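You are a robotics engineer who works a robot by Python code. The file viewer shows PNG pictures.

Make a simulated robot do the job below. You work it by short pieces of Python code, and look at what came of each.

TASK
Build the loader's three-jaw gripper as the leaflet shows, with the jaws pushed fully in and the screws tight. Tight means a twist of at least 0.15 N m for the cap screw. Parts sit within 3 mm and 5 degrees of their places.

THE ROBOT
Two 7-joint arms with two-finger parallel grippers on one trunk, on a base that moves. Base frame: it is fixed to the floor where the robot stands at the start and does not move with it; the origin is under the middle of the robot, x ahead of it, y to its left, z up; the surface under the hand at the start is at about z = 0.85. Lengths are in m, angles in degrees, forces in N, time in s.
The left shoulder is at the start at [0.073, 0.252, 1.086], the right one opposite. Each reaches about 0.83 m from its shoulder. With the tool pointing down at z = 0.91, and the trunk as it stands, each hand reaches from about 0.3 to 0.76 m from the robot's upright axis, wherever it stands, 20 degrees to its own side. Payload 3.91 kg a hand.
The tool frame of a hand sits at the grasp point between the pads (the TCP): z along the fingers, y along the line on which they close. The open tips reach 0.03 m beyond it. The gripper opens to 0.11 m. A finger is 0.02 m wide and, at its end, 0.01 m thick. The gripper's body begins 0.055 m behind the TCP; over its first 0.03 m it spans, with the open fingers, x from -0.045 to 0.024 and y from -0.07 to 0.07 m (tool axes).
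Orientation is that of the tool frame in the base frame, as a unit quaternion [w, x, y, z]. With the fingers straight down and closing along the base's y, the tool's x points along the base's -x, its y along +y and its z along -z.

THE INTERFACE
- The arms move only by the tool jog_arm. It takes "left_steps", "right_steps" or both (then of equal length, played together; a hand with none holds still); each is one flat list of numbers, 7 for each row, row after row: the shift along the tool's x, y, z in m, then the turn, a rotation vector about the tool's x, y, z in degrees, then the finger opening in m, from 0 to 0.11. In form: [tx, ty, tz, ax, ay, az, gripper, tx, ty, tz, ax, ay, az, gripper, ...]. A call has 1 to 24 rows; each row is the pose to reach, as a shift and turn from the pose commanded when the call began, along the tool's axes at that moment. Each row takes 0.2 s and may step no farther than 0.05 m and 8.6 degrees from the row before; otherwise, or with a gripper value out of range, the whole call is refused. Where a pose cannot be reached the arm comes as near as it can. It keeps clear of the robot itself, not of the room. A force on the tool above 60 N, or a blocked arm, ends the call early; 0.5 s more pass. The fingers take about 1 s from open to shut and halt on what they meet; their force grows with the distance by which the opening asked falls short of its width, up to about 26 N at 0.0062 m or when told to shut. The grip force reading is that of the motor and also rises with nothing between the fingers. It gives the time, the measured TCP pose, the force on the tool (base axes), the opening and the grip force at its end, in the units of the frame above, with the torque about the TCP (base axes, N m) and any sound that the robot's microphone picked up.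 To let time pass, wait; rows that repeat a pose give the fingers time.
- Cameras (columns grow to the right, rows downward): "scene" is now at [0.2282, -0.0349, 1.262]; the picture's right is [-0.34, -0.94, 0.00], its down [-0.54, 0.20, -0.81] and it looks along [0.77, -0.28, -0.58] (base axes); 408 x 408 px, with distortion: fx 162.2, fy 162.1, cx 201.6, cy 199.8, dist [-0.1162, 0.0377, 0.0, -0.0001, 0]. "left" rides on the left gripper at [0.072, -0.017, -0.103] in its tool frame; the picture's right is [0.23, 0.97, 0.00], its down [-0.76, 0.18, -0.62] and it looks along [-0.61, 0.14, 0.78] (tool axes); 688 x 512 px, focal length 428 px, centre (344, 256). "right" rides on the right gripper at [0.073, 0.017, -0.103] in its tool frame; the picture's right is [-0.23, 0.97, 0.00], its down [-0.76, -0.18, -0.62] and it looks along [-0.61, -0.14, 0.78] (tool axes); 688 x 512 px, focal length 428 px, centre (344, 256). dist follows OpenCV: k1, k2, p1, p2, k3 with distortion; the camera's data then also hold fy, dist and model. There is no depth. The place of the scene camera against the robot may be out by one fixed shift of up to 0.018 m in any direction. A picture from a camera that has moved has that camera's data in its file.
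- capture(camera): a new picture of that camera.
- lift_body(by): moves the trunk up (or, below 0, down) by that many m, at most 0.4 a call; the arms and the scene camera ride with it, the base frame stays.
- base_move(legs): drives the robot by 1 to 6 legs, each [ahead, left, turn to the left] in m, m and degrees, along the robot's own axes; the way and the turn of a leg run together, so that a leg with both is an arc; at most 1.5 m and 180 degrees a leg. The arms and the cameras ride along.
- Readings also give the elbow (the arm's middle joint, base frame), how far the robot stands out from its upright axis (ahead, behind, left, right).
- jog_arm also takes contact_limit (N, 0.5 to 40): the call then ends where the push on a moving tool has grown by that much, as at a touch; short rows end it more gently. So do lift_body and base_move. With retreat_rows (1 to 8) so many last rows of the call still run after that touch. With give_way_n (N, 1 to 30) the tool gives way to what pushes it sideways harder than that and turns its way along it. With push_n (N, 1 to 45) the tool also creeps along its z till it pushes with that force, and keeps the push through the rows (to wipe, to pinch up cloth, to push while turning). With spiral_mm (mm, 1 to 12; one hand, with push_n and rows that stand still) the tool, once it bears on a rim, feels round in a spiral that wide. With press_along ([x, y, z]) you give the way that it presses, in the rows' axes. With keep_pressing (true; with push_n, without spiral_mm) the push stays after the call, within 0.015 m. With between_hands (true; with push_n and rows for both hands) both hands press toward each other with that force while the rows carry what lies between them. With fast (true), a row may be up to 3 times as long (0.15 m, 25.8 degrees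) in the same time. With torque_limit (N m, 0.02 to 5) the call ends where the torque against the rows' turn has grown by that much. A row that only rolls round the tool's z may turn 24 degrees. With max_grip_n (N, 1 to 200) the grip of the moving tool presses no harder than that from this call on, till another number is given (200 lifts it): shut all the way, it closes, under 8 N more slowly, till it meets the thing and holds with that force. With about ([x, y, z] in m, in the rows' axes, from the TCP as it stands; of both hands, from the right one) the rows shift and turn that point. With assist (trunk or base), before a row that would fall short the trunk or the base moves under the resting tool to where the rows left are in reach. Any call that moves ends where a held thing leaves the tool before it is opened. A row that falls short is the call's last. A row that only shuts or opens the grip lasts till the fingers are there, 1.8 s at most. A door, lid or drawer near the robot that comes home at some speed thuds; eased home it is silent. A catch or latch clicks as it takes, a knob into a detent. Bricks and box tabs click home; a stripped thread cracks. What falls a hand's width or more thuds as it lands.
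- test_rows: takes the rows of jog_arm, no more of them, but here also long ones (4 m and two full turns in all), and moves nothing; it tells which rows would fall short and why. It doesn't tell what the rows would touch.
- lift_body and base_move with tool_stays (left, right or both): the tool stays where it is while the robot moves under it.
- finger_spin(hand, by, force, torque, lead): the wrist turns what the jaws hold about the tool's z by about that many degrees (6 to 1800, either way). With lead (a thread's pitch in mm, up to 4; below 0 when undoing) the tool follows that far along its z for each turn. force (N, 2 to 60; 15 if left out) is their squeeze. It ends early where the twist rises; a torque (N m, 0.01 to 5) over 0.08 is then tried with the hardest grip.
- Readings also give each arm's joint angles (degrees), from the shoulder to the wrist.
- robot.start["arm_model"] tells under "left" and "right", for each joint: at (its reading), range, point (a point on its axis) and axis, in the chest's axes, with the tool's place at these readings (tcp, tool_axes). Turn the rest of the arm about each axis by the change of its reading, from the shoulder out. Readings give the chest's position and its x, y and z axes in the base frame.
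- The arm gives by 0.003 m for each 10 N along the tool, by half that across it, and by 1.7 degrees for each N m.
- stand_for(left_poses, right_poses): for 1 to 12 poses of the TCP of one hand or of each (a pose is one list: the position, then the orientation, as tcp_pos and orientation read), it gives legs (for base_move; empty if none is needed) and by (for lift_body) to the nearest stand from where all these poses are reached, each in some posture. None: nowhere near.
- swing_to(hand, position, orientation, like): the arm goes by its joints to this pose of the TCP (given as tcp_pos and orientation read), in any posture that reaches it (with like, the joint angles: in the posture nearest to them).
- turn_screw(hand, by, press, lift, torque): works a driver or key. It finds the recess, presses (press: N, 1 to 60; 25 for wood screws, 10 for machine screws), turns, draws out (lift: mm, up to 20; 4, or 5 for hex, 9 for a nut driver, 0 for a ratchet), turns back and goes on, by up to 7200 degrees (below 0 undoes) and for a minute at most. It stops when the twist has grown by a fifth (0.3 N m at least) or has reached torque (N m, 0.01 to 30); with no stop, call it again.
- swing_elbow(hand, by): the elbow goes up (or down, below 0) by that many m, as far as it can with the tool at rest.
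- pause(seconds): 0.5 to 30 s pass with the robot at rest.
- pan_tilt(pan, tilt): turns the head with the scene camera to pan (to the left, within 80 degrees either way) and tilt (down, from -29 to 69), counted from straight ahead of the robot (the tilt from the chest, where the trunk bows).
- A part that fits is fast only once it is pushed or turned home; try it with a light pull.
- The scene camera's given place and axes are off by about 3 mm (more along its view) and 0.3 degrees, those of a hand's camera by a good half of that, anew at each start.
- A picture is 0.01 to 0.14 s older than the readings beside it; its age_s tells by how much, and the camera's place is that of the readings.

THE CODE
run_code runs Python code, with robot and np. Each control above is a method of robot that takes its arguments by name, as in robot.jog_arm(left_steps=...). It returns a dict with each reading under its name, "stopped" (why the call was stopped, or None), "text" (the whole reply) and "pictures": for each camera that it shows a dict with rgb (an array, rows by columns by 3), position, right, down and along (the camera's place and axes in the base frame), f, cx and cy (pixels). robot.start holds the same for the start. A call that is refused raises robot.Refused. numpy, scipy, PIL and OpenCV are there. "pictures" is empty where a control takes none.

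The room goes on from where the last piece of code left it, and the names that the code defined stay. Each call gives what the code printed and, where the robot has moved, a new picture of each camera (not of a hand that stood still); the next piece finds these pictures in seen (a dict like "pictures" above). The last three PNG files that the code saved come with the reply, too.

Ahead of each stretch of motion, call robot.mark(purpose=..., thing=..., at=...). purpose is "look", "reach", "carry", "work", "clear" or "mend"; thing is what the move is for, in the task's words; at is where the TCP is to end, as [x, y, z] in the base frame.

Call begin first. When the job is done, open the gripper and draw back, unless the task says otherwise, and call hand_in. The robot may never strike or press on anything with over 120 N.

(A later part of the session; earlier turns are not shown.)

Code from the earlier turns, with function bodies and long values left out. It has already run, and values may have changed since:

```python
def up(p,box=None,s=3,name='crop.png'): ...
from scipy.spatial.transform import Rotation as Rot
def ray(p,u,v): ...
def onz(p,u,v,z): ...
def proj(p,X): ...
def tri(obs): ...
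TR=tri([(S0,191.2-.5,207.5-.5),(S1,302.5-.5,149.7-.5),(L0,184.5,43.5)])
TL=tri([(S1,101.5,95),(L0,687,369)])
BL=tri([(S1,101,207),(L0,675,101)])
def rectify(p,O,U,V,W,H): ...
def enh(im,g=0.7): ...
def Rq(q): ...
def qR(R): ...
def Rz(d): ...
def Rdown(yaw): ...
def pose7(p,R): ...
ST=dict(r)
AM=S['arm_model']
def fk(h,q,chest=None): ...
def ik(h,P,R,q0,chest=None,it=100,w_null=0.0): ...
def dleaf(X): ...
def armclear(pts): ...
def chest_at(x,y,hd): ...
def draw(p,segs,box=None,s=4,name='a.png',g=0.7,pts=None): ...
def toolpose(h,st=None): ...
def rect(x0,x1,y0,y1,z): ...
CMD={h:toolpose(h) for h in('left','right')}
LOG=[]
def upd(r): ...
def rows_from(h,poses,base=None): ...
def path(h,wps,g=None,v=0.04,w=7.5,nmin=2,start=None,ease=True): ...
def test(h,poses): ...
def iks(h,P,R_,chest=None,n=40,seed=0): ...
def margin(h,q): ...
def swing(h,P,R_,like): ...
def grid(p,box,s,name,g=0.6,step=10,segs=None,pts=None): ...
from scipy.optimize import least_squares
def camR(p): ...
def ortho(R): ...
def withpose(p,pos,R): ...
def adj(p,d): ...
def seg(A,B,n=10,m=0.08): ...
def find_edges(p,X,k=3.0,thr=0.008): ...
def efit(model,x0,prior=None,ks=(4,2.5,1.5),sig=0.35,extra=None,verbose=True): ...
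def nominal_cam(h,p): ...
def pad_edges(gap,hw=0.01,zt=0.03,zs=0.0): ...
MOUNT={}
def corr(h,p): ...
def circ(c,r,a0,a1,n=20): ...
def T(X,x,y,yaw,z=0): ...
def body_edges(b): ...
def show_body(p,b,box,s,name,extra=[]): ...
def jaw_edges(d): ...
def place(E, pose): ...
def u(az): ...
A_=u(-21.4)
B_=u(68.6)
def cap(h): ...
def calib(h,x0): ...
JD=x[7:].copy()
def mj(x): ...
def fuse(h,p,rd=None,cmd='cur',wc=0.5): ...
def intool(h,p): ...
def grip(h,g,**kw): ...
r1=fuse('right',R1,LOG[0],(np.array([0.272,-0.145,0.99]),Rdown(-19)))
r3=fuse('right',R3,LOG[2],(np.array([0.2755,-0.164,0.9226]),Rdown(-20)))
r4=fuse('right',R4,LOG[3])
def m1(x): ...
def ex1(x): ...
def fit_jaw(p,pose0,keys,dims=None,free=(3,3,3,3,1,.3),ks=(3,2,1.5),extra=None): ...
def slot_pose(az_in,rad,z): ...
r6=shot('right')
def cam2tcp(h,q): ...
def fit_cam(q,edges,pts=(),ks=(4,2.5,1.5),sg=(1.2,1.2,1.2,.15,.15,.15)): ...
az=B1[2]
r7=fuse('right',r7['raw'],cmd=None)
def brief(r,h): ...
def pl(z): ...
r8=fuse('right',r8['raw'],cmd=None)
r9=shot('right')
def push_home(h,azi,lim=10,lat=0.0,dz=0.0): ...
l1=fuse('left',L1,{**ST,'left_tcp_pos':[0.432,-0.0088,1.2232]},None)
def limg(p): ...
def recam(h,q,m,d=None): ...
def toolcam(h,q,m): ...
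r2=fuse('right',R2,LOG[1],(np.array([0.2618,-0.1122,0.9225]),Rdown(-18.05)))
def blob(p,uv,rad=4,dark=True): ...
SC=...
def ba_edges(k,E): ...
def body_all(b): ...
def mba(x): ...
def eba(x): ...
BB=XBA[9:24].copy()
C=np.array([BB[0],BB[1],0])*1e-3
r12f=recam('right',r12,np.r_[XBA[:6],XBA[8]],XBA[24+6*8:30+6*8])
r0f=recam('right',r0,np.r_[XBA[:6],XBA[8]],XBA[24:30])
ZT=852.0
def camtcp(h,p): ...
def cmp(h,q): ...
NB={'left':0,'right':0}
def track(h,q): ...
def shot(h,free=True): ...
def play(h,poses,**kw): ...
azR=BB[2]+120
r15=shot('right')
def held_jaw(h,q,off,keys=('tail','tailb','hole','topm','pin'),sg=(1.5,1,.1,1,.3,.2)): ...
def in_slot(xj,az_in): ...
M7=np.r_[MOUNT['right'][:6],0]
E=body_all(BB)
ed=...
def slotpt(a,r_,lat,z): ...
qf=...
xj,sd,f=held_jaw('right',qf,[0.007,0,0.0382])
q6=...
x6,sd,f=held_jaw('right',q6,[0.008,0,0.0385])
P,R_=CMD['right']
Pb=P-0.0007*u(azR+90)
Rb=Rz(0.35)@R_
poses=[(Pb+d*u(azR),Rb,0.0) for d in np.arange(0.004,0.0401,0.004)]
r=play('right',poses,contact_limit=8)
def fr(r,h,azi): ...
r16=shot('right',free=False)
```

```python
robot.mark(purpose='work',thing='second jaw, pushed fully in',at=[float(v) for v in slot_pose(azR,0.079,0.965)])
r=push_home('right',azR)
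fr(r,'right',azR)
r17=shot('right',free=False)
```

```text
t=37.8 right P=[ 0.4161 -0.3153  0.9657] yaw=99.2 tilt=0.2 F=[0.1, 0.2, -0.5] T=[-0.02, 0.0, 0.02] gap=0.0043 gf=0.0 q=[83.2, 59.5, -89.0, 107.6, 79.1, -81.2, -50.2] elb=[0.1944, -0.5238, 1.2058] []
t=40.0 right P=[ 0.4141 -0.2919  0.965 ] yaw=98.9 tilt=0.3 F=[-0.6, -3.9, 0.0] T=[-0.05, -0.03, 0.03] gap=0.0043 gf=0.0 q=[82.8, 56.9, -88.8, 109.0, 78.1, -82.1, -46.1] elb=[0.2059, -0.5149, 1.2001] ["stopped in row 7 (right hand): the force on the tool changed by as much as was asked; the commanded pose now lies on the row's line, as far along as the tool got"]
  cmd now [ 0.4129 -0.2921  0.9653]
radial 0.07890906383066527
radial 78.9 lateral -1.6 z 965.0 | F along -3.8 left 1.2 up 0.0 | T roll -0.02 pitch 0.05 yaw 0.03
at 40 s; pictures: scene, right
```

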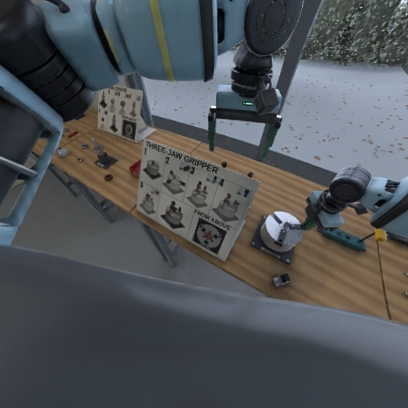

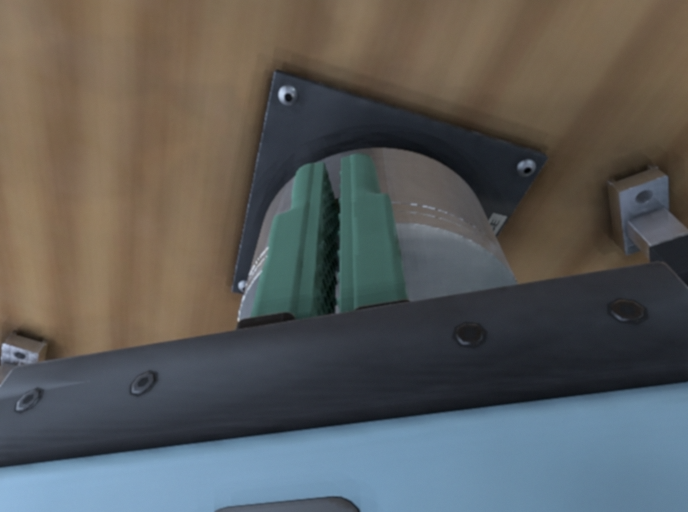

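```python
rr={k:recam('right',q,M7) for k,q in dict(r1=r1,r2=r2,r3=r3,r4=r4,r6=r6,r7=r7,r16=r16).items()}
grid(rr['r16'],(590,155,688,285),8,'a.png')
grid(rr['r4'],(90,140,250,350),5,'b.png')
grid(rr['r6'],(125,15,260,165),7,'c.png')
```

```text
at 40 s; pictures: a.png, b.png, c.png
```

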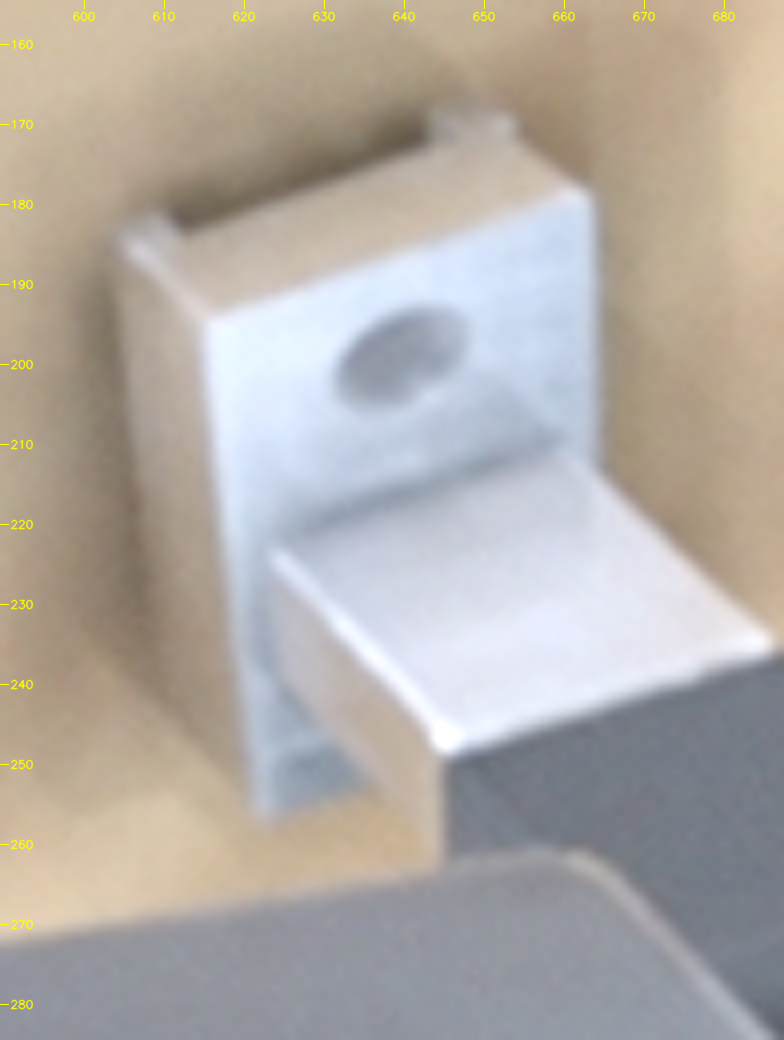

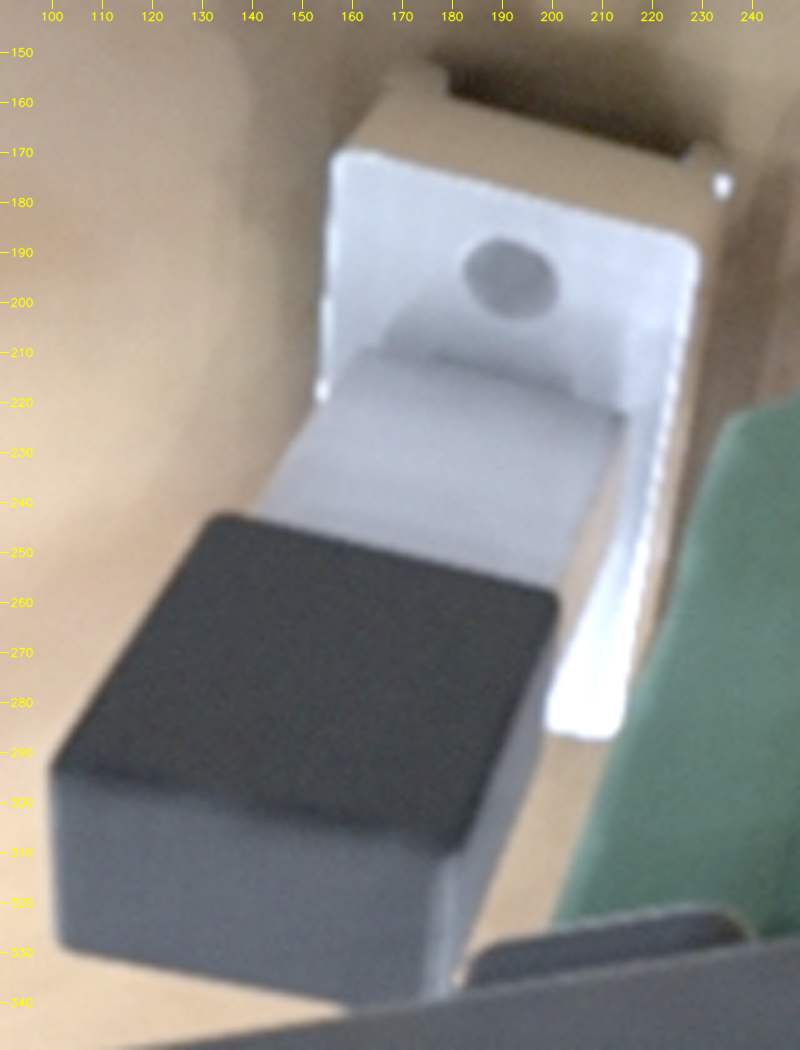

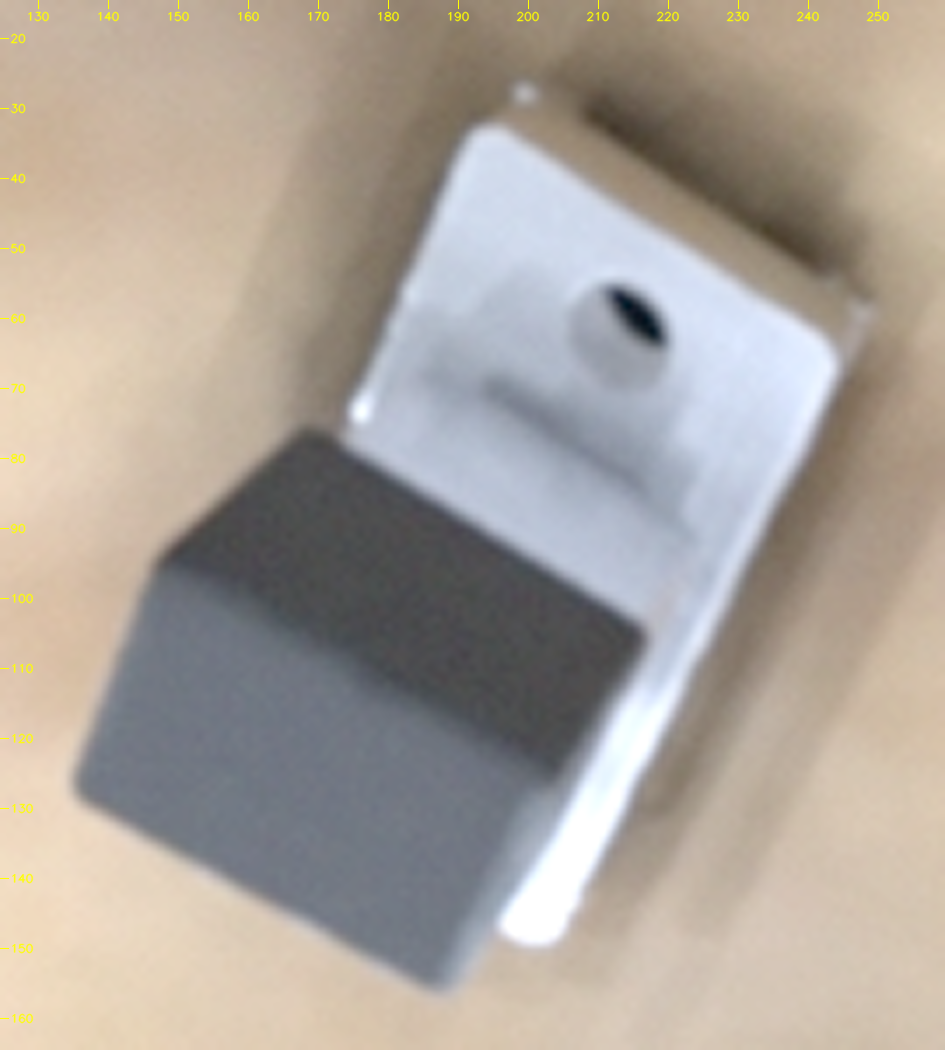

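```python
Hs=onz(rr['r16'],639.6,199,0.8645);Hp=tri([(rr['r4'],191.7,195.3),(rr['r6'],213.3,62.5),(rr['r3'],203.7,126),(rr['r1'],215,99.7)]);print(Hs,Hp,np.linalg.norm(Hs-Hp[0]))
yN=np.degrees(np.arctan2(*(Hp[0]-Hs)[1::-1]));print(yN)
O_=Hs-0.0089*u(yN)
def loc(X): return (np.array(X)-[O_[0],O_[1],0.852])@Rz(yN)*1e3
print('base inner corners',loc(onz(rr['r4'],156,169,0.8645)),loc(onz(rr['r4'],230,188,0.8645)))
print('base outer corners',loc(onz(rr['r16'],614.7,194,0.8645)),loc(onz(rr['r16'],664,177.5,0.8645)))
print('post',loc(onz(rr['r16'],622.7,222,0.8645)),loc(onz(rr['r16'],661,210,0.8645)),loc(onz(rr['r4'],161,209,0.8645)),loc(onz(rr['r4'],214.5,222,0.8645)))
for n,a,b in[('pad top in L',(99,293),(146.8,95)),('pad top in R',(182,310.5),(205,126.5)),('pad top out L',(101,329),(134.5,128)),('pad bot in L',(132,241),(168,75)),('pad bot in R',(202,259.5),(217.5,105))]:
    t=tri([(rr['r4'],*a),(rr['r6'],*b)]);print(n,loc(t[0]),t[1])
```

```text
[ 0.2507 -0.2348  0.8645] (array([ 0.2387, -0.2039,  0.8617]), [array([0.6, 0.8]), array([0.6, 0.1]), array([-0.3, -0.2]), array([-0.5, -0.6])]) 0.03325815659902503
111.16308139927618
base inner corners [50.6099 11.9961 12.5   ] [ 51.3081 -12.4126  12.5   ]
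base outer corners [ -0.3185 -12.2244  12.5   ] [ 0.0196 12.257  12.5   ]
post [21.3785 -9.3485 12.5   ] [21.772  10.6288 12.5   ] [35.0634  9.3706 12.5   ] [35.5487 -9.3646 12.5   ]
pad top in L [35.7539 11.1053 57.0345] [array([0.5, 0.2]), array([-0.3, -0.3])]
pad top in R [ 37.1698 -10.9144  57.973 ] [array([0.1, 0. ]), array([-0.1, -0. ])]
pad top out L [21.2911 10.687  57.4765] [array([0.2, 0.1]), array([-0.1, -0.1])]
pad bot in L [36.3263 11.0952 34.0725] [array([0.4, 0.2]), array([-0.3, -0.3])]
pad bot in R [ 36.9755 -10.4844  35.3008] [array([-0.3, -0.1]), array([0.2, 0.2])]
at 40 s; pictures: none, as the robot has not moved
```

```python
FD=np.array([51,12.2,11,8.9,4.3,41.4,3.3,21.3,36.8,10.8,34.5,57.5,22,35.5,9.4])
def fin_edges(d):
    L,W,Hb,xh,rh,xp,rp,x0,x1,w,z0,Ht,p0,p1,pw=d;E={}
    for sg,nm in((1,'p'),(-1,'m')):
        E['b'+nm]=seg([0,sg*W,Hb],[L,sg*W,Hb],16,.05)
        E['t'+nm]=seg([x0,sg*w,Ht],[x1,sg*w,Ht],8,.15)
        E['vi'+nm]=seg([x1,sg*w,z0],[x1,sg*w,Ht],8,.15);E['vo'+nm]=seg([x0,sg*w,z0],[x0,sg*w,Ht],8,.15)
        E['po'+nm]=seg([p0,sg*pw,Hb],[p0,sg*pw,z0],8,.15);E['pi'+nm]=seg([p1,sg*pw,Hb],[p1,sg*pw,z0],8,.15)
    E['bo']=seg([0,-W,Hb],[0,W,Hb],12,.12);E['bi']=seg([L,-W,Hb],[L,W,Hb],12,.12)
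    E['to']=seg([x0,-w,Ht],[x0,w,Ht],12,.12);E['ti']=seg([x1,-w,Ht],[x1,w,Ht],12,.12)
    E['zo']=seg([x0,-w,z0],[x0,w,z0],12,.12);E['zi']=seg([x1,-w,z0],[x1,w,z0],12,.12)
    E['go']=seg([0,-8,3],[0,8,3],8);E['gi']=seg([L,-8,3],[L,8,3],8)
    E['hole']=circ([xh,0,Hb],rh,0,342,20);E['pinh']=circ([xp,0,Hb],rp,0,342,20)
    return E
ks_=['r1','r3','r4','r6','r16']
def mf(x):
    E=place(fin_edges(x[3:18]),[x[0],x[1],ZT,x[2]]);out=[]
    for i,k in enumerate(ks_):
        c=adj(rr[k],x[18+6*i:24+6*i])
        if k=='r16': out+=[(c,E[n]) for n in('bo','hole','bm','pom','pop')]+[(c,E['bp'][:6]),(c,E['zo'][:8])]
        else: out+=[(c,E[n]) for n in('bi','pinh','bm','zi','vip','tp','ti')]+[(c,E['bp'][-6:]),(c,E['to'][-6:] if k=='r4' else E['to'])]
    return out
x0=np.r_[O_[0]*1e3,O_[1]*1e3,yN,FD,np.zeros(6*len(ks_))]
x,sd=efit(mf,x0,prior=(x0,np.r_[3,3,3,np.ones(15)*2,np.tile([.5,.5,.5,.08,.08,.08],len(ks_))]),ks=(3,1.5));print(x[:18],sd[:18])
FN=np.r_[x[0],x[1],ZT,x[2]];FD=x[3:18].copy()
Ef=place(fin_edges(FD),FN)
grid(adj(rr['r16'],x[42:48]),(590,155,688,285),8,'a.png',segs=list(Ef.values()))
grid(adj(rr['r4'],x[30:36]),(90,140,250,350),5,'b.png',segs=list(Ef.values()))
```

```text
edge res: -0.1/12 0.1/20 -0.1/16 0.1/12 0.0/8 0.0/8 -0.4/12 0.3/6 0.1/12 0.1/12 -0.1/20 0.1/13 -0.1/12 -0.0/8 0.1/8 0.5/12 0.0/6 -0.1/12 0.0/12 -0.1/20 0.1/16 0.1/12 -0.2/8 -0.3/8 0.6/7 0.1/6 0.0/6 -0.0/12 0.2/20 -0.0/16 -0.1/12 0.1/8 0.1/8 0.1/12 0.0/6 0.1/12 -0.0/12 0.1/20 0.1/16 -0.0/8 0.0/8 -0.5/6 0.0/8
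[ 253.9081 -241.615   111.9392   48.6627   12.4052   11.5424    8.855     4.1119   41.5336    3.1755   21.6855   36.5716   10.6375   36.2796
   59.4513   21.6928   35.5       9.975 ] [0.2936 0.3759 0.0721 0.3736 0.0423 0.5728 0.1176 0.0539 0.3847 0.0209 0.2638 0.2636 0.0522 0.4474 0.392  0.1664 2.     0.0568]
at 40 s; pictures: a.png, b.png
```

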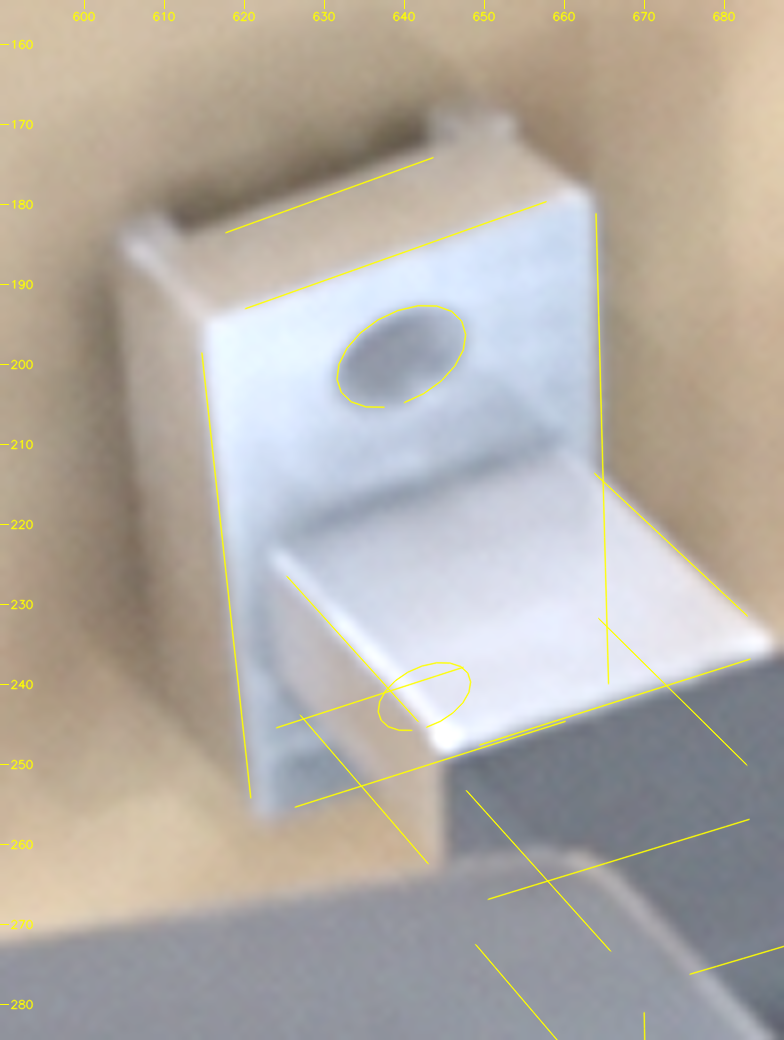

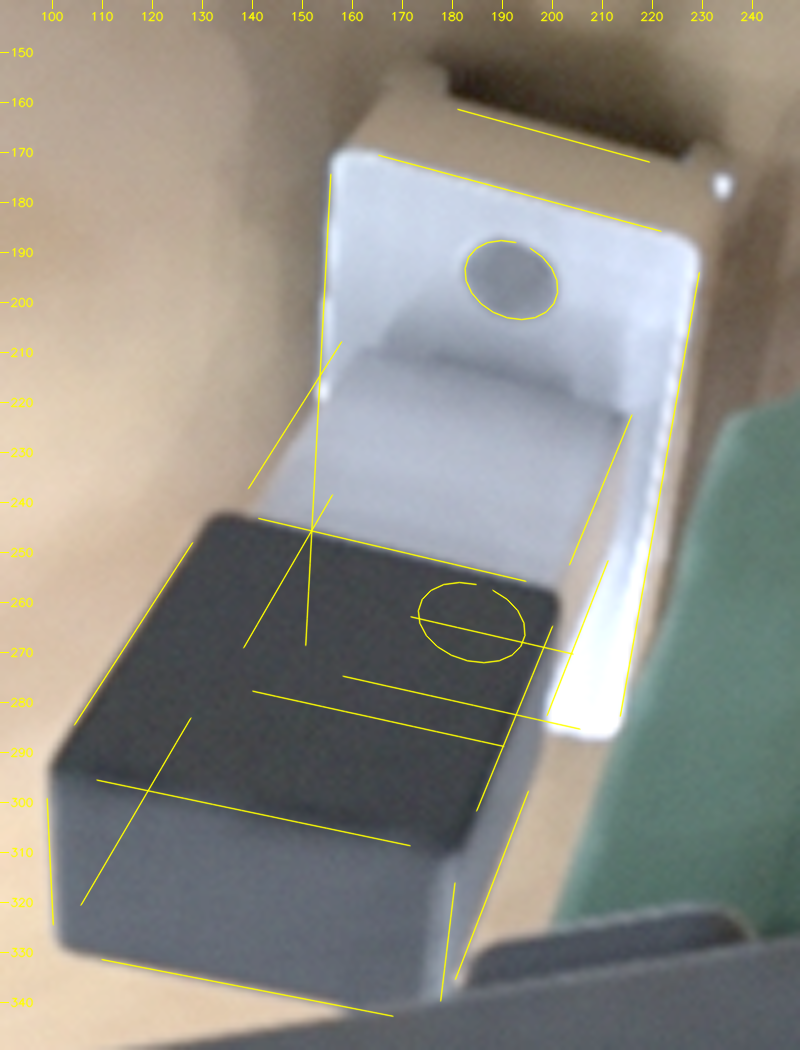

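```python
XP=(FD[7]+FD[8])/2
G=FN[:3]*1e-3+XP*1e-3*u(FN[3]);G[2]=0.9215;Rg=Rdown(FN[3]);print(G)
P,R_=CMD['right']
pa=path('right',[(P-0.008*u(azR)+[-0.003,0,0.012],Rdown(100)),([0.37,-0.32,0.985],Rdown(103)),([0.285,-0.265,0.982],Rdown(109)),(G+[0,0,0.032],Rg)],g=0.036,v=0.035)
test('right',pa+[(G,Rg,0.036)])
robot.mark(purpose='reach',thing='finger (near one)',at=[float(v) for v in G])
r=play('right',pa)
r18=shot('right');cmp('right',r18)
grid(r18,(250,30,440,280),4.5,'a.png',segs=list(place(fin_edges(FD),FN).values()))
```

```text
[ 0.243  -0.2146  0.9215]
test: every row is in reach
t=41.9 right P=[ 0.2429 -0.2129  0.9526] yaw=111.9 tilt=0.1 F=[0.0, 0.7, 0.2] T=[0.01, 0.0, 0.0] gap=0.0363 gf=0.1 q=[75.9, 57.4, -94.2, 142.1, 64.7, -85.6, -25.8] elb=[0.1939, -0.5152, 1.1818] []
cmd [ 0.2429 -0.2128  0.9531] read-cmd [ 0.0078 -0.1484 -0.4564] cam-cmd [-0.0078  0.1484  0.4564] rot cam [ 0.0584 -0.0807  0.0565]
at 42 s; pictures: scene, right, a.png
```

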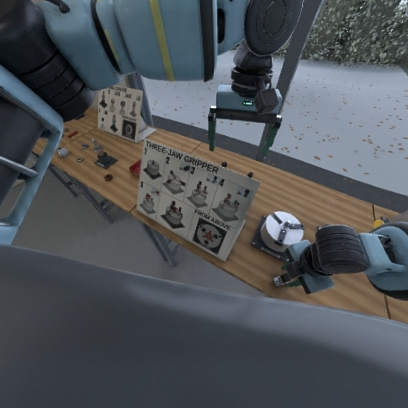

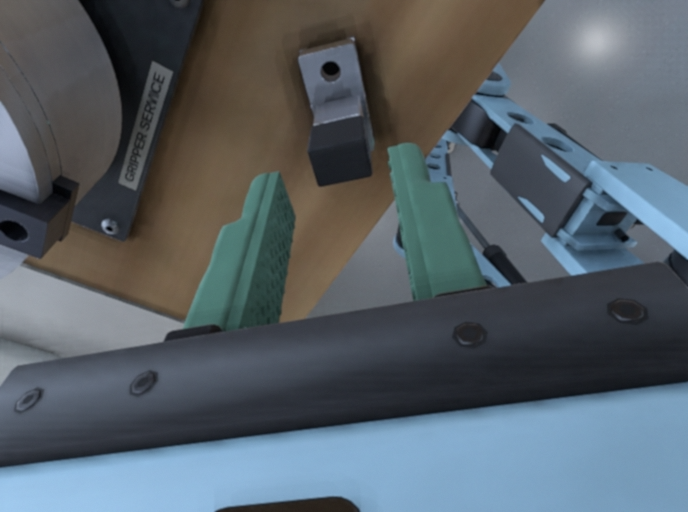

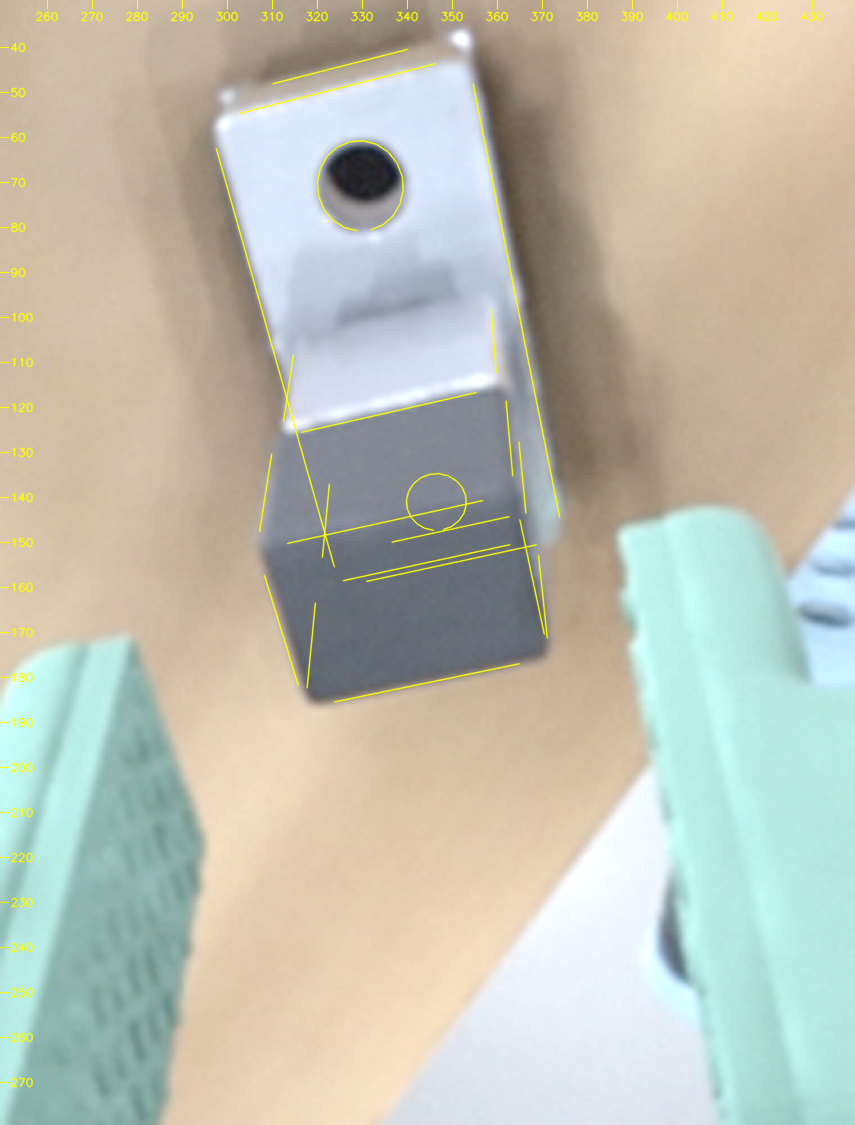

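```python
def fit_fin(p,pose0,keys=('bo','hole','bp','bm','zo','ti','tm','vom'),free=(3,3,1,3,.05,.05),ks=(3,2,1.5)):
    x0=np.r_[pose0,np.zeros(6-len(pose0))]
    def f(x):
        E=place(fin_edges(FD),x);return [(p,E[k][:6] if k in('bp','bm') else E[k]) for k in keys]
    x,sd=efit(f,x0,prior=(x0,np.array(free,float)),ks=ks);return x,sd,f
xf,sd,f=fit_fin(r18,FN);print(xf,sd)
G=xf[:3]*1e-3+XP*1e-3*u(xf[3]);G[2]=0.9215;Rg=Rdown(xf[3]);print(G)
pa=path('right',[(G,Rg)],g=0.032,v=0.012,nmin=3)
r=play('right',pa+[(G,Rg,0.0)])
r19=shot('right');cmp('right',r19)
xf,sd,f=fit_fin(r19,xf[:4],keys=('bo','hole','bp','bm','zo'),free=(3,3,.3,3,.05,.05));P,R_=r19['tcp'];print(xf,'in tool',R_.T@(xf[:3]*1e-3-P))
grid(r19,(250,50,440,280),4.5,'a.png',segs=[X for _,X in f(xf)])
```

```text
edge res: 0.2/12 -0.1/20 0.0/6 0.1/6 0.8/12 -0.1/12 -0.1/8 0.7/8
[ 253.6851 -241.8318  852.2714  112.0331   -0.0055   -0.0154] [0.052  0.0736 0.1892 0.1712 0.0491 0.0474]
[ 0.2428 -0.2148  0.9215]
t=43.6 right P=[ 0.2429 -0.2157  0.9202] yaw=111.9 tilt=0.1 F=[0.2, 0.5, 1.0] T=[0.0, 0.0, 0.02] gap=0.0215 gf=25.7 q=[72.1, 57.1, -96.5, 139.1, 59.5, -82.7, -27.2] elb=[0.1917, -0.5136, 1.1653] []
cmd [ 0.243  -0.2153  0.9213] read-cmd [-0.0834 -0.3814 -1.0783] cam-cmd [ 0.5346 -0.5945  0.6348] rot cam [ 0.0668  0.0013 -0.0739]
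edge res: -0.0/12 -0.3/20 0.2/6 -0.0/6 0.6/12
[ 253.6429 -242.1758  851.6545  111.6457   -0.0429    0.0002] in tool [0.0287 0.0001 0.0695]
at 44 s; pictures: scene, right, a.png
```

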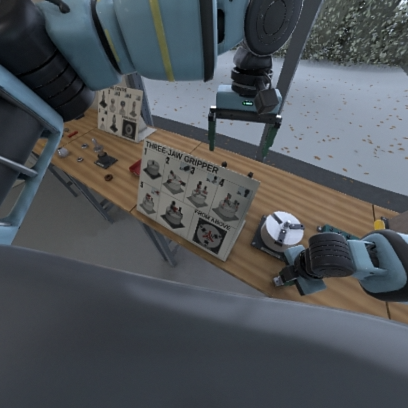

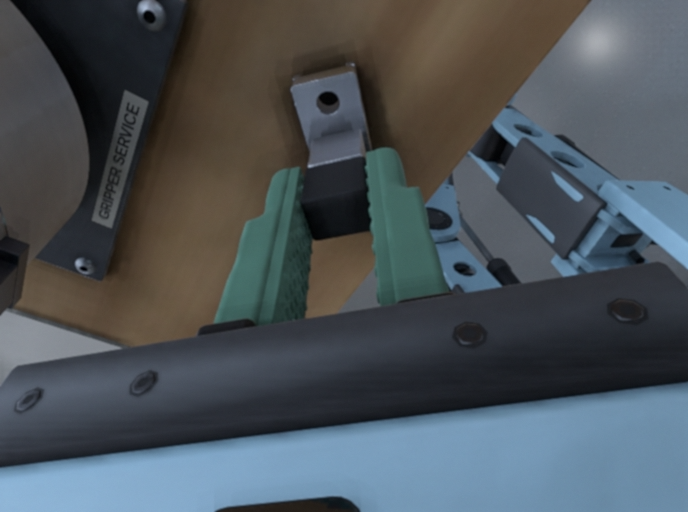

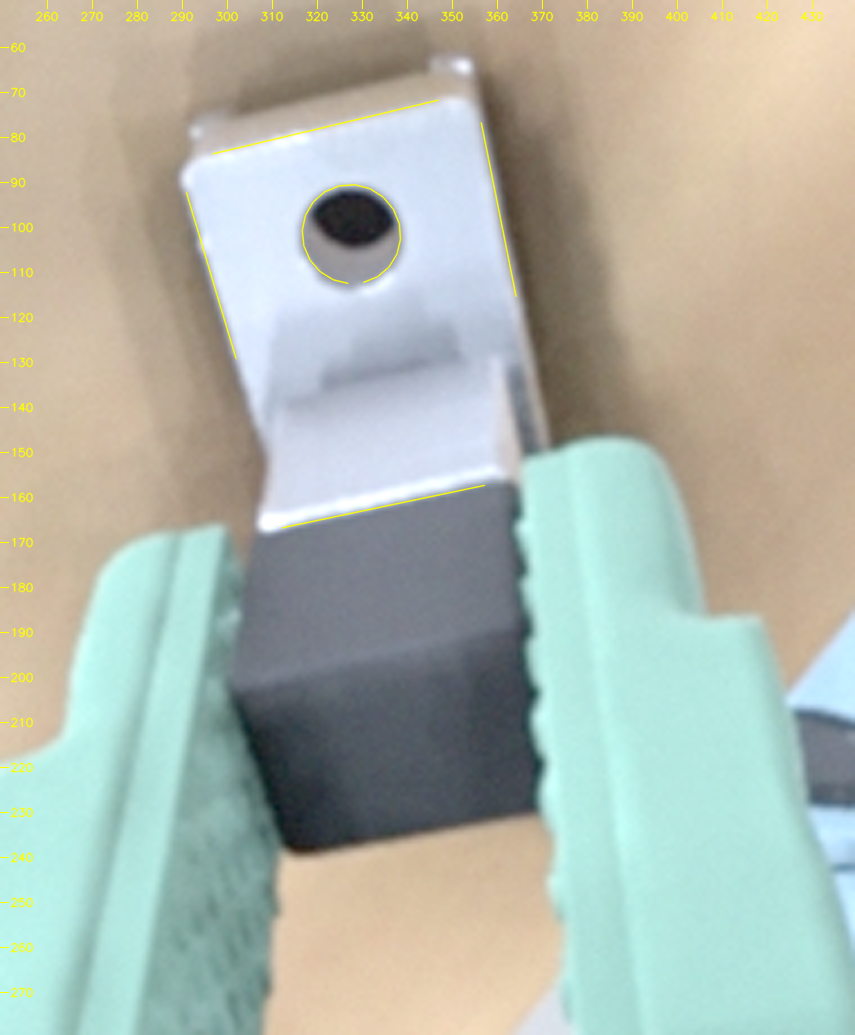

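```python
FN_intool=R_.T@(xf[:3]*1e-3-P)
grid(r18,(420,50,688,290),4,'a.png',step=20);grid(r19,(420,50,688,290),4,'b.png',step=20)
for a,b in[((595,162),(606,183)),((517,124),(525,139)),((590,186),(604,205)),((553,236),(565,257)),((655,171),(672,183))]:
    t=tri([(r18,*a),(r19,*b)]);print(t,t[0]@A_)
print('edge',[onz(r19,*uv,0.852)@A_ for uv in[(590,0),(470,152),(350,300)]])
```

```text
(array([-0.0065, -0.1422,  0.6893]), [array([-1.8,  0.9]), array([ 2. , -0.9])]) 0.0458064062938029
(array([ 0.0414, -0.1401,  0.6085]), [array([-0.3,  0.2]), array([ 0.4, -0.2])]) 0.08960848706981886
(array([-0.024 , -0.1141,  0.6787]), [array([ 0.2, -0.1]), array([-0.2,  0.1])]) 0.01930383573811586
(array([-0.0014, -0.063 ,  0.699 ]), [array([ 0.4, -0.2]), array([-0.4,  0.2])]) 0.02169175992800838
(array([-0.1632, -0.1036,  0.5823]), [array([ 1.4, -1.3]), array([-1.5,  1.4])]) -0.1141741767255626
edge [np.float64(0.25458853756773814), np.float64(0.25306217038948736), np.float64(0.2522081242227066)]
at 44 s; pictures: a.png, b.png
```

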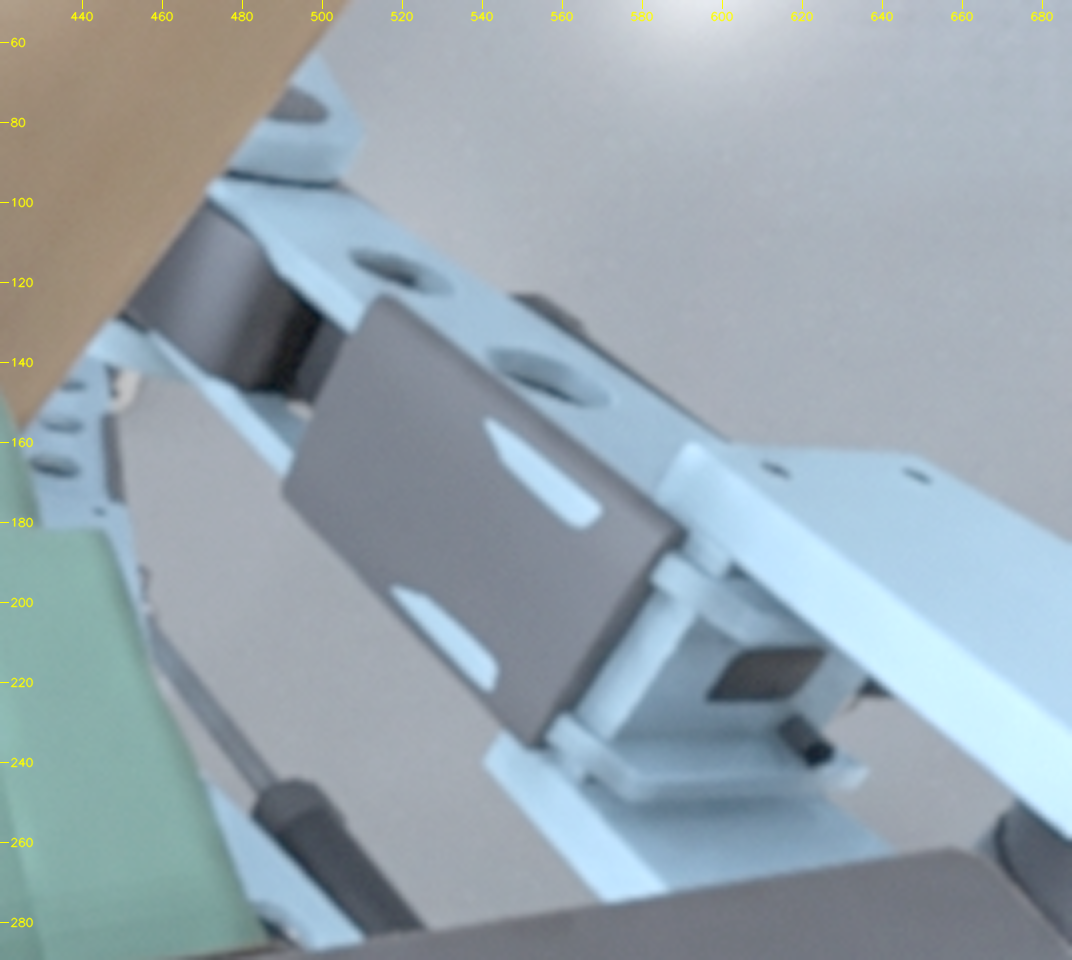

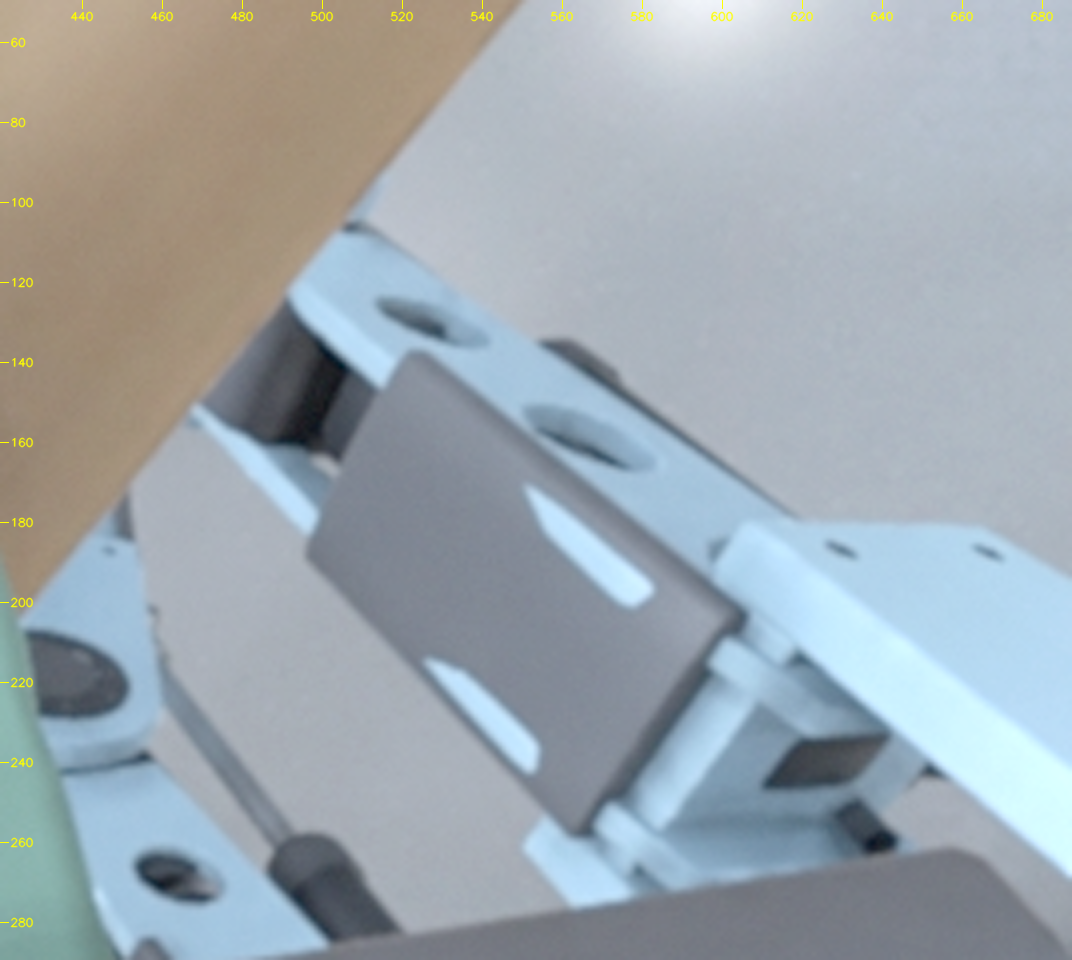

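```python
LO=TL[0]+0.003*B_;LU=TR[0]-TL[0];LV=BL[0]-TL[0]
def swivel(pts):
    s,e,w=pts[1],pts[3],pts[5];n=(w-s)/np.linalg.norm(w-s);v=e-s-n*((e-s)@n);up_=np.array([0,0,1.])-n*n[2];up_/=np.linalg.norm(up_)
    return np.degrees(np.arcsin(np.clip(v@up_/np.linalg.norm(v),-1,1)))
def ik_sw(h,P,R_,sw,q0,chest=None):
    rg=np.array(AM[h]['range'])
    def res(q):
        p,Rt,pts,_=fk(h,q,chest);return np.r_[(P-p)*100,Rot.from_matrix(R_@Rt.T).as_rotvec()*30,(swivel(pts)-sw)*0.02]
    q,e,_=ik(h,np.array(P),R_,q0,chest,it=40)
    s=least_squares(res,np.clip(q,rg[:,0]+.5,rg[:,1]-.5),bounds=(rg[:,0],rg[:,1]),max_nfev=30);return s.x,np.linalg.norm(s.fun[:6]),fk(h,s.x,chest)[2]
qL=np.array(ST['left_joint angles']);print(qL,swivel(fk('left',qL)[2]))
azL=BB[2]-120
tg=dict(jawL=([0.645,0.06,0.889],29),jawL2=([0.645,0.06,0.889],-151),slotO=(slot_pose(azL,0.119,0.965),azL),slotO2=(slot_pose(azL,0.079,0.965),azL),slotI=(slot_pose(azL,0.119,0.965),azL+180),f1=([0.733,0.019,0.9215],-139),f2=([0.673,-0.114,0.9215],50),star=([0.755,0.183,0.885],0),finN=(slot_pose(az,0.039,1.011),az))
for st in[(0.10,-0.04,-21),(0.11,-0.03,-30)]:
    ch=chest_at(*st);print(st)
    for n,(P,yaw) in tg.items():
        o=[]
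        for sw in(20,45):
            q,e,pts=ik_sw('left',np.array(P),Rdown(yaw),sw,[100,20,-110,70,90,-70,np.clip(20+yaw,-150,150)],ch)
            o.append('%s e%.2f sw%.0f clear %.3f'%(np.round(q).astype(int),e,swivel(pts),armclear(pts)))
        print('  ',n,' | '.join(o))
```

```text
[117.8   9.1 -89.9  81.8 109.1 -95.9  73.7] 10.228203108250748
(0.1, -0.04, -21)
   jawL [  94   44 -116   88   88  -62   96] e0.00 sw20 clear 0.066 | [ 110   33 -145   88  107  -44   93] e0.00 sw45 clear 0.100
   jawL2 [  94   44 -116   88   88  -62  -84] e0.00 sw20 clear 0.066 | [ 110   33 -145   88  107  -44  -87] e0.00 sw45 clear 0.100
   slotO [ 104   17 -115  100   92  -66  -39] e0.00 sw20 clear 0.098 | [ 119    6 -135  100  110  -47  -43] e0.00 sw45 clear 0.101
   slotO2 [ 103   12 -114  100   92  -66  -34] e0.00 sw20 clear 0.089 | [ 119    2 -133  100  110  -47  -38] e0.00 sw45 clear 0.097
   slotI [ 104   17 -115  100   92  -66  141] e0.00 sw20 clear 0.098 | [ 119    6 -135  100  110  -47  137] e0.00 sw45 clear 0.101
   f1 [  94   30 -112   61  100  -67  -89] e0.00 sw20 clear 0.103 | [ 105   23 -139   61  124  -55  -94] e0.00 sw45 clear 0.140
   f2 [  94   15 -113   59  100  -68  114] e0.00 sw20 clear 0.111 | [ 104    8 -137   59  124  -56  109] e0.00 sw45 clear 0.145
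   star [  88   46 -109   58   98  -64   33] e0.00 sw20 clear 0.060 | [ 101   39 -140   58  122  -53   28] e0.00 sw45 clear 0.093
   finN [ 108    2 -109  107   95  -69  102] e0.00 sw20 clear 0.131 | [ 125   -7 -124  107  112  -49   96] e0.00 sw45 clear 0.153
(0.11, -0.03, -30)
   jawL [  95   57 -117  100   83  -61  105] e0.00 sw20 clear 0.078 | [ 114   46 -147  100   96  -44  105] e0.00 sw42 clear 0.112
   jawL2 [  95   57 -117  100   83  -61  -75] e0.00 sw20 clear 0.078 | [ 114   46 -147  100   96  -44  -75] e0.00 sw42 clear 0.112
   slotO [ 105   25 -116  108   89  -66  -29] e0.00 sw20 clear 0.101 | [ 121   13 -138  108  104  -45  -32] e0.00 sw45 clear 0.101
   slotO2 [ 104   19 -116  108   89  -66  -24] e0.00 sw20 clear 0.094 | [ 121    8 -135  108  105  -45  -27] e0.00 sw45 clear 0.100
   slotI [ 105   25 -116  108   89  -66  151] e0.00 sw20 clear 0.101 | [ 121   13 -138  108  104  -45  148] e0.00 sw45 clear 0.101
   f1 [  96   45 -114   77   95  -65  -79] e0.00 sw20 clear 0.122 | [ 111   36 -144   77  117  -50  -84] e0.00 sw45 clear 0.167
   f2 [  96   29 -114   75   96  -66  125] e0.00 sw20 clear 0.132 | [ 109   20 -140   75  118  -51  120] e0.00 sw45 clear 0.176
   star [  88   63 -108   75   93  -62   42] e0.00 sw20 clear 0.072 | [ 109   54 -147   75  115  -47   38] e0.00 sw45 clear 0.113
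   finN [ 109    7 -110  112   94  -69  111] e0.00 sw20 clear 0.133 | [ 126   -2 -126  112  109  -48  106] e0.00 sw45 clear 0.154
at 44 s; pictures: none, as the robot has not moved
```

```python
P,R_=CMD['right']
pa=path('right',[(P+[0.002,0,0.035],R_),([0.275,-0.215,1.04],Rdown(116)),([0.305,-0.205,1.09],Rdown(122))],v=0.035)
test('right',pa)
robot.mark(purpose='carry',thing='finger (near one)',at=[0.305,-0.205,1.09])
r=play('right',pa)
robot.mark(purpose='reach',thing='third jaw (behind the leaflet)',at=[0.645,0.06,0.889])
r=robot.base_move(legs=[[0.115,0.0,-30]]);upd(r);LOG.append(r);print(r['text'])
for h in('left','right'): CMD[h]=toolpose(h);NB[h]=0
```

```text
test: every row is in reach
t=45.6 right P=[ 0.3052 -0.2026  1.0927] yaw=121.8 tilt=0.2 F=[0.0, 0.2, -1.1] T=[0.02, -0.01, 0.02] gap=0.0215 gf=26.0 q=[93.4, 53.2, -80.1, 134.4, 92.8, -96.3, -40.8] elb=[0.2274, -0.5012, 1.2466] []
t: 47.8
left_tcp_pos: [0.4776, -0.2573, 1.223]
left_orientation: [0.0, 0.263, 0.965, 0.0]
left_wrist_force: [0.1, -0.4, 0.4]
left_wrist_torque: [0.01, -0.03, -0.01]
left_finger_gap: 0.1102
left_finger_force: 0.1
left_joint angles: [117.6, 9.1, -90.0, 81.7, 109.1, -95.9, 73.6]
left_elbow: [0.5252, 0.0452, 1.3702]
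right_tcp_pos: [0.2686, -0.3616, 1.0912]
right_orientation: [-0.002, 0.715, -0.699, -0.001]
right_wrist_force: [-0.4, -0.8, -0.9]
right_wrist_torque: [0.0, 0.01, -0.01]
right_finger_gap: 0.0215
right_finger_force: 26.1
right_joint angles: [93.3, 53.3, -80.1, 134.5, 92.6, -96.3, -40.7]
right_elbow: [0.0526, -0.5754, 1.2452]
trunk travel left (down, up): [-0.511, 0.003]
robot x, y, heading: [0.1115, -0.032, -30.6]
stands out: [0.478, 0.28, 0.335, 0.569]
chest position: [0.0979, -0.0231, 1.2599]
chest axes: [[0.854, -0.5029, -0.1335], [0.5074, 0.8617, 0.0001], [0.115, -0.0678, 0.991]]
head pan, tilt: [10.0, 52.2]
at 48 s; pictures: scene, right, left
```

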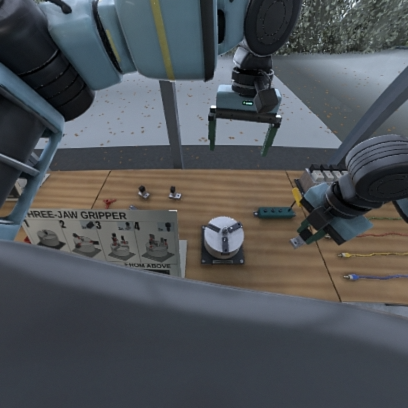

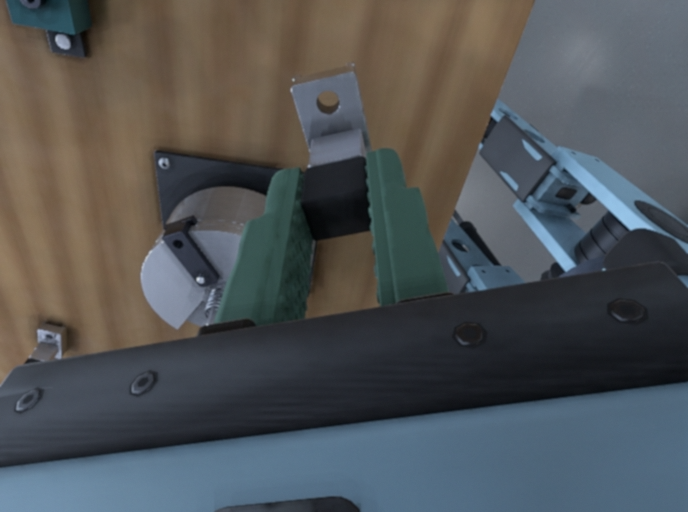

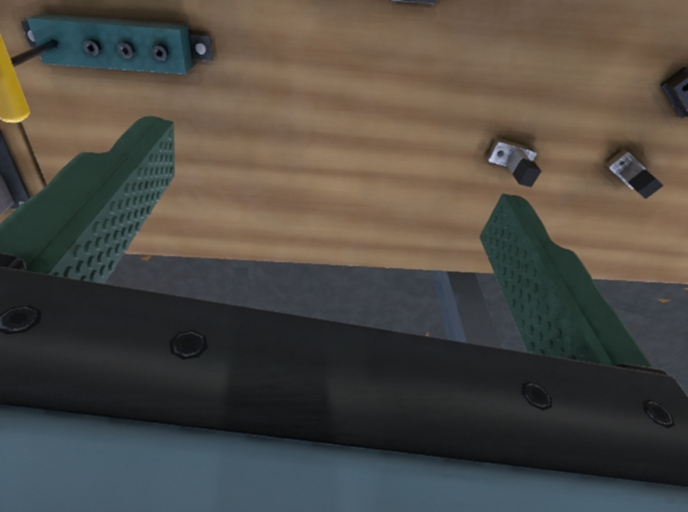

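```python
r20=shot('right');l2=shot('left')
E=body_all(BB)
grid(r20,(130,135,330,335),5,'a.png',segs=[E['pR'],E['pF'],E['base'](-150,30,30),E['rim'](-150,90,40),E['Ltopp'],E['Ltopm']],pts=list(E['scr'].values()))
grid(l2,(470,60,688,210),5,'b.png')
M7L=np.r_[MOUNT['left'][:6],0]
l1=recam('left',l1,M7L)
print('f2 hole',tri([(l2,500.5,154),(l1,208,198.5)]))
print('rack bolt',tri([(l2,202,48.5),(r20,63,42),(r12f,166,227.5),(r0f,356.5,210)]))
print(chest_at.__name__,ST['chest position'])
```

```text
f2 hole (array([ 0.6709, -0.1246,  0.8631]), [array([-0.3, -0.7]), array([0. , 0.7])])
rack bolt (array([ 0.468 , -0.4035,  0.8537]), [array([-1.2, -1.2]), array([-0.8, -0.4]), array([ 1.8, -0.1]), array([-0.1,  0.5])])
chest_at [0.0979, -0.0231, 1.2599]
at 48 s; pictures: a.png, b.png
```

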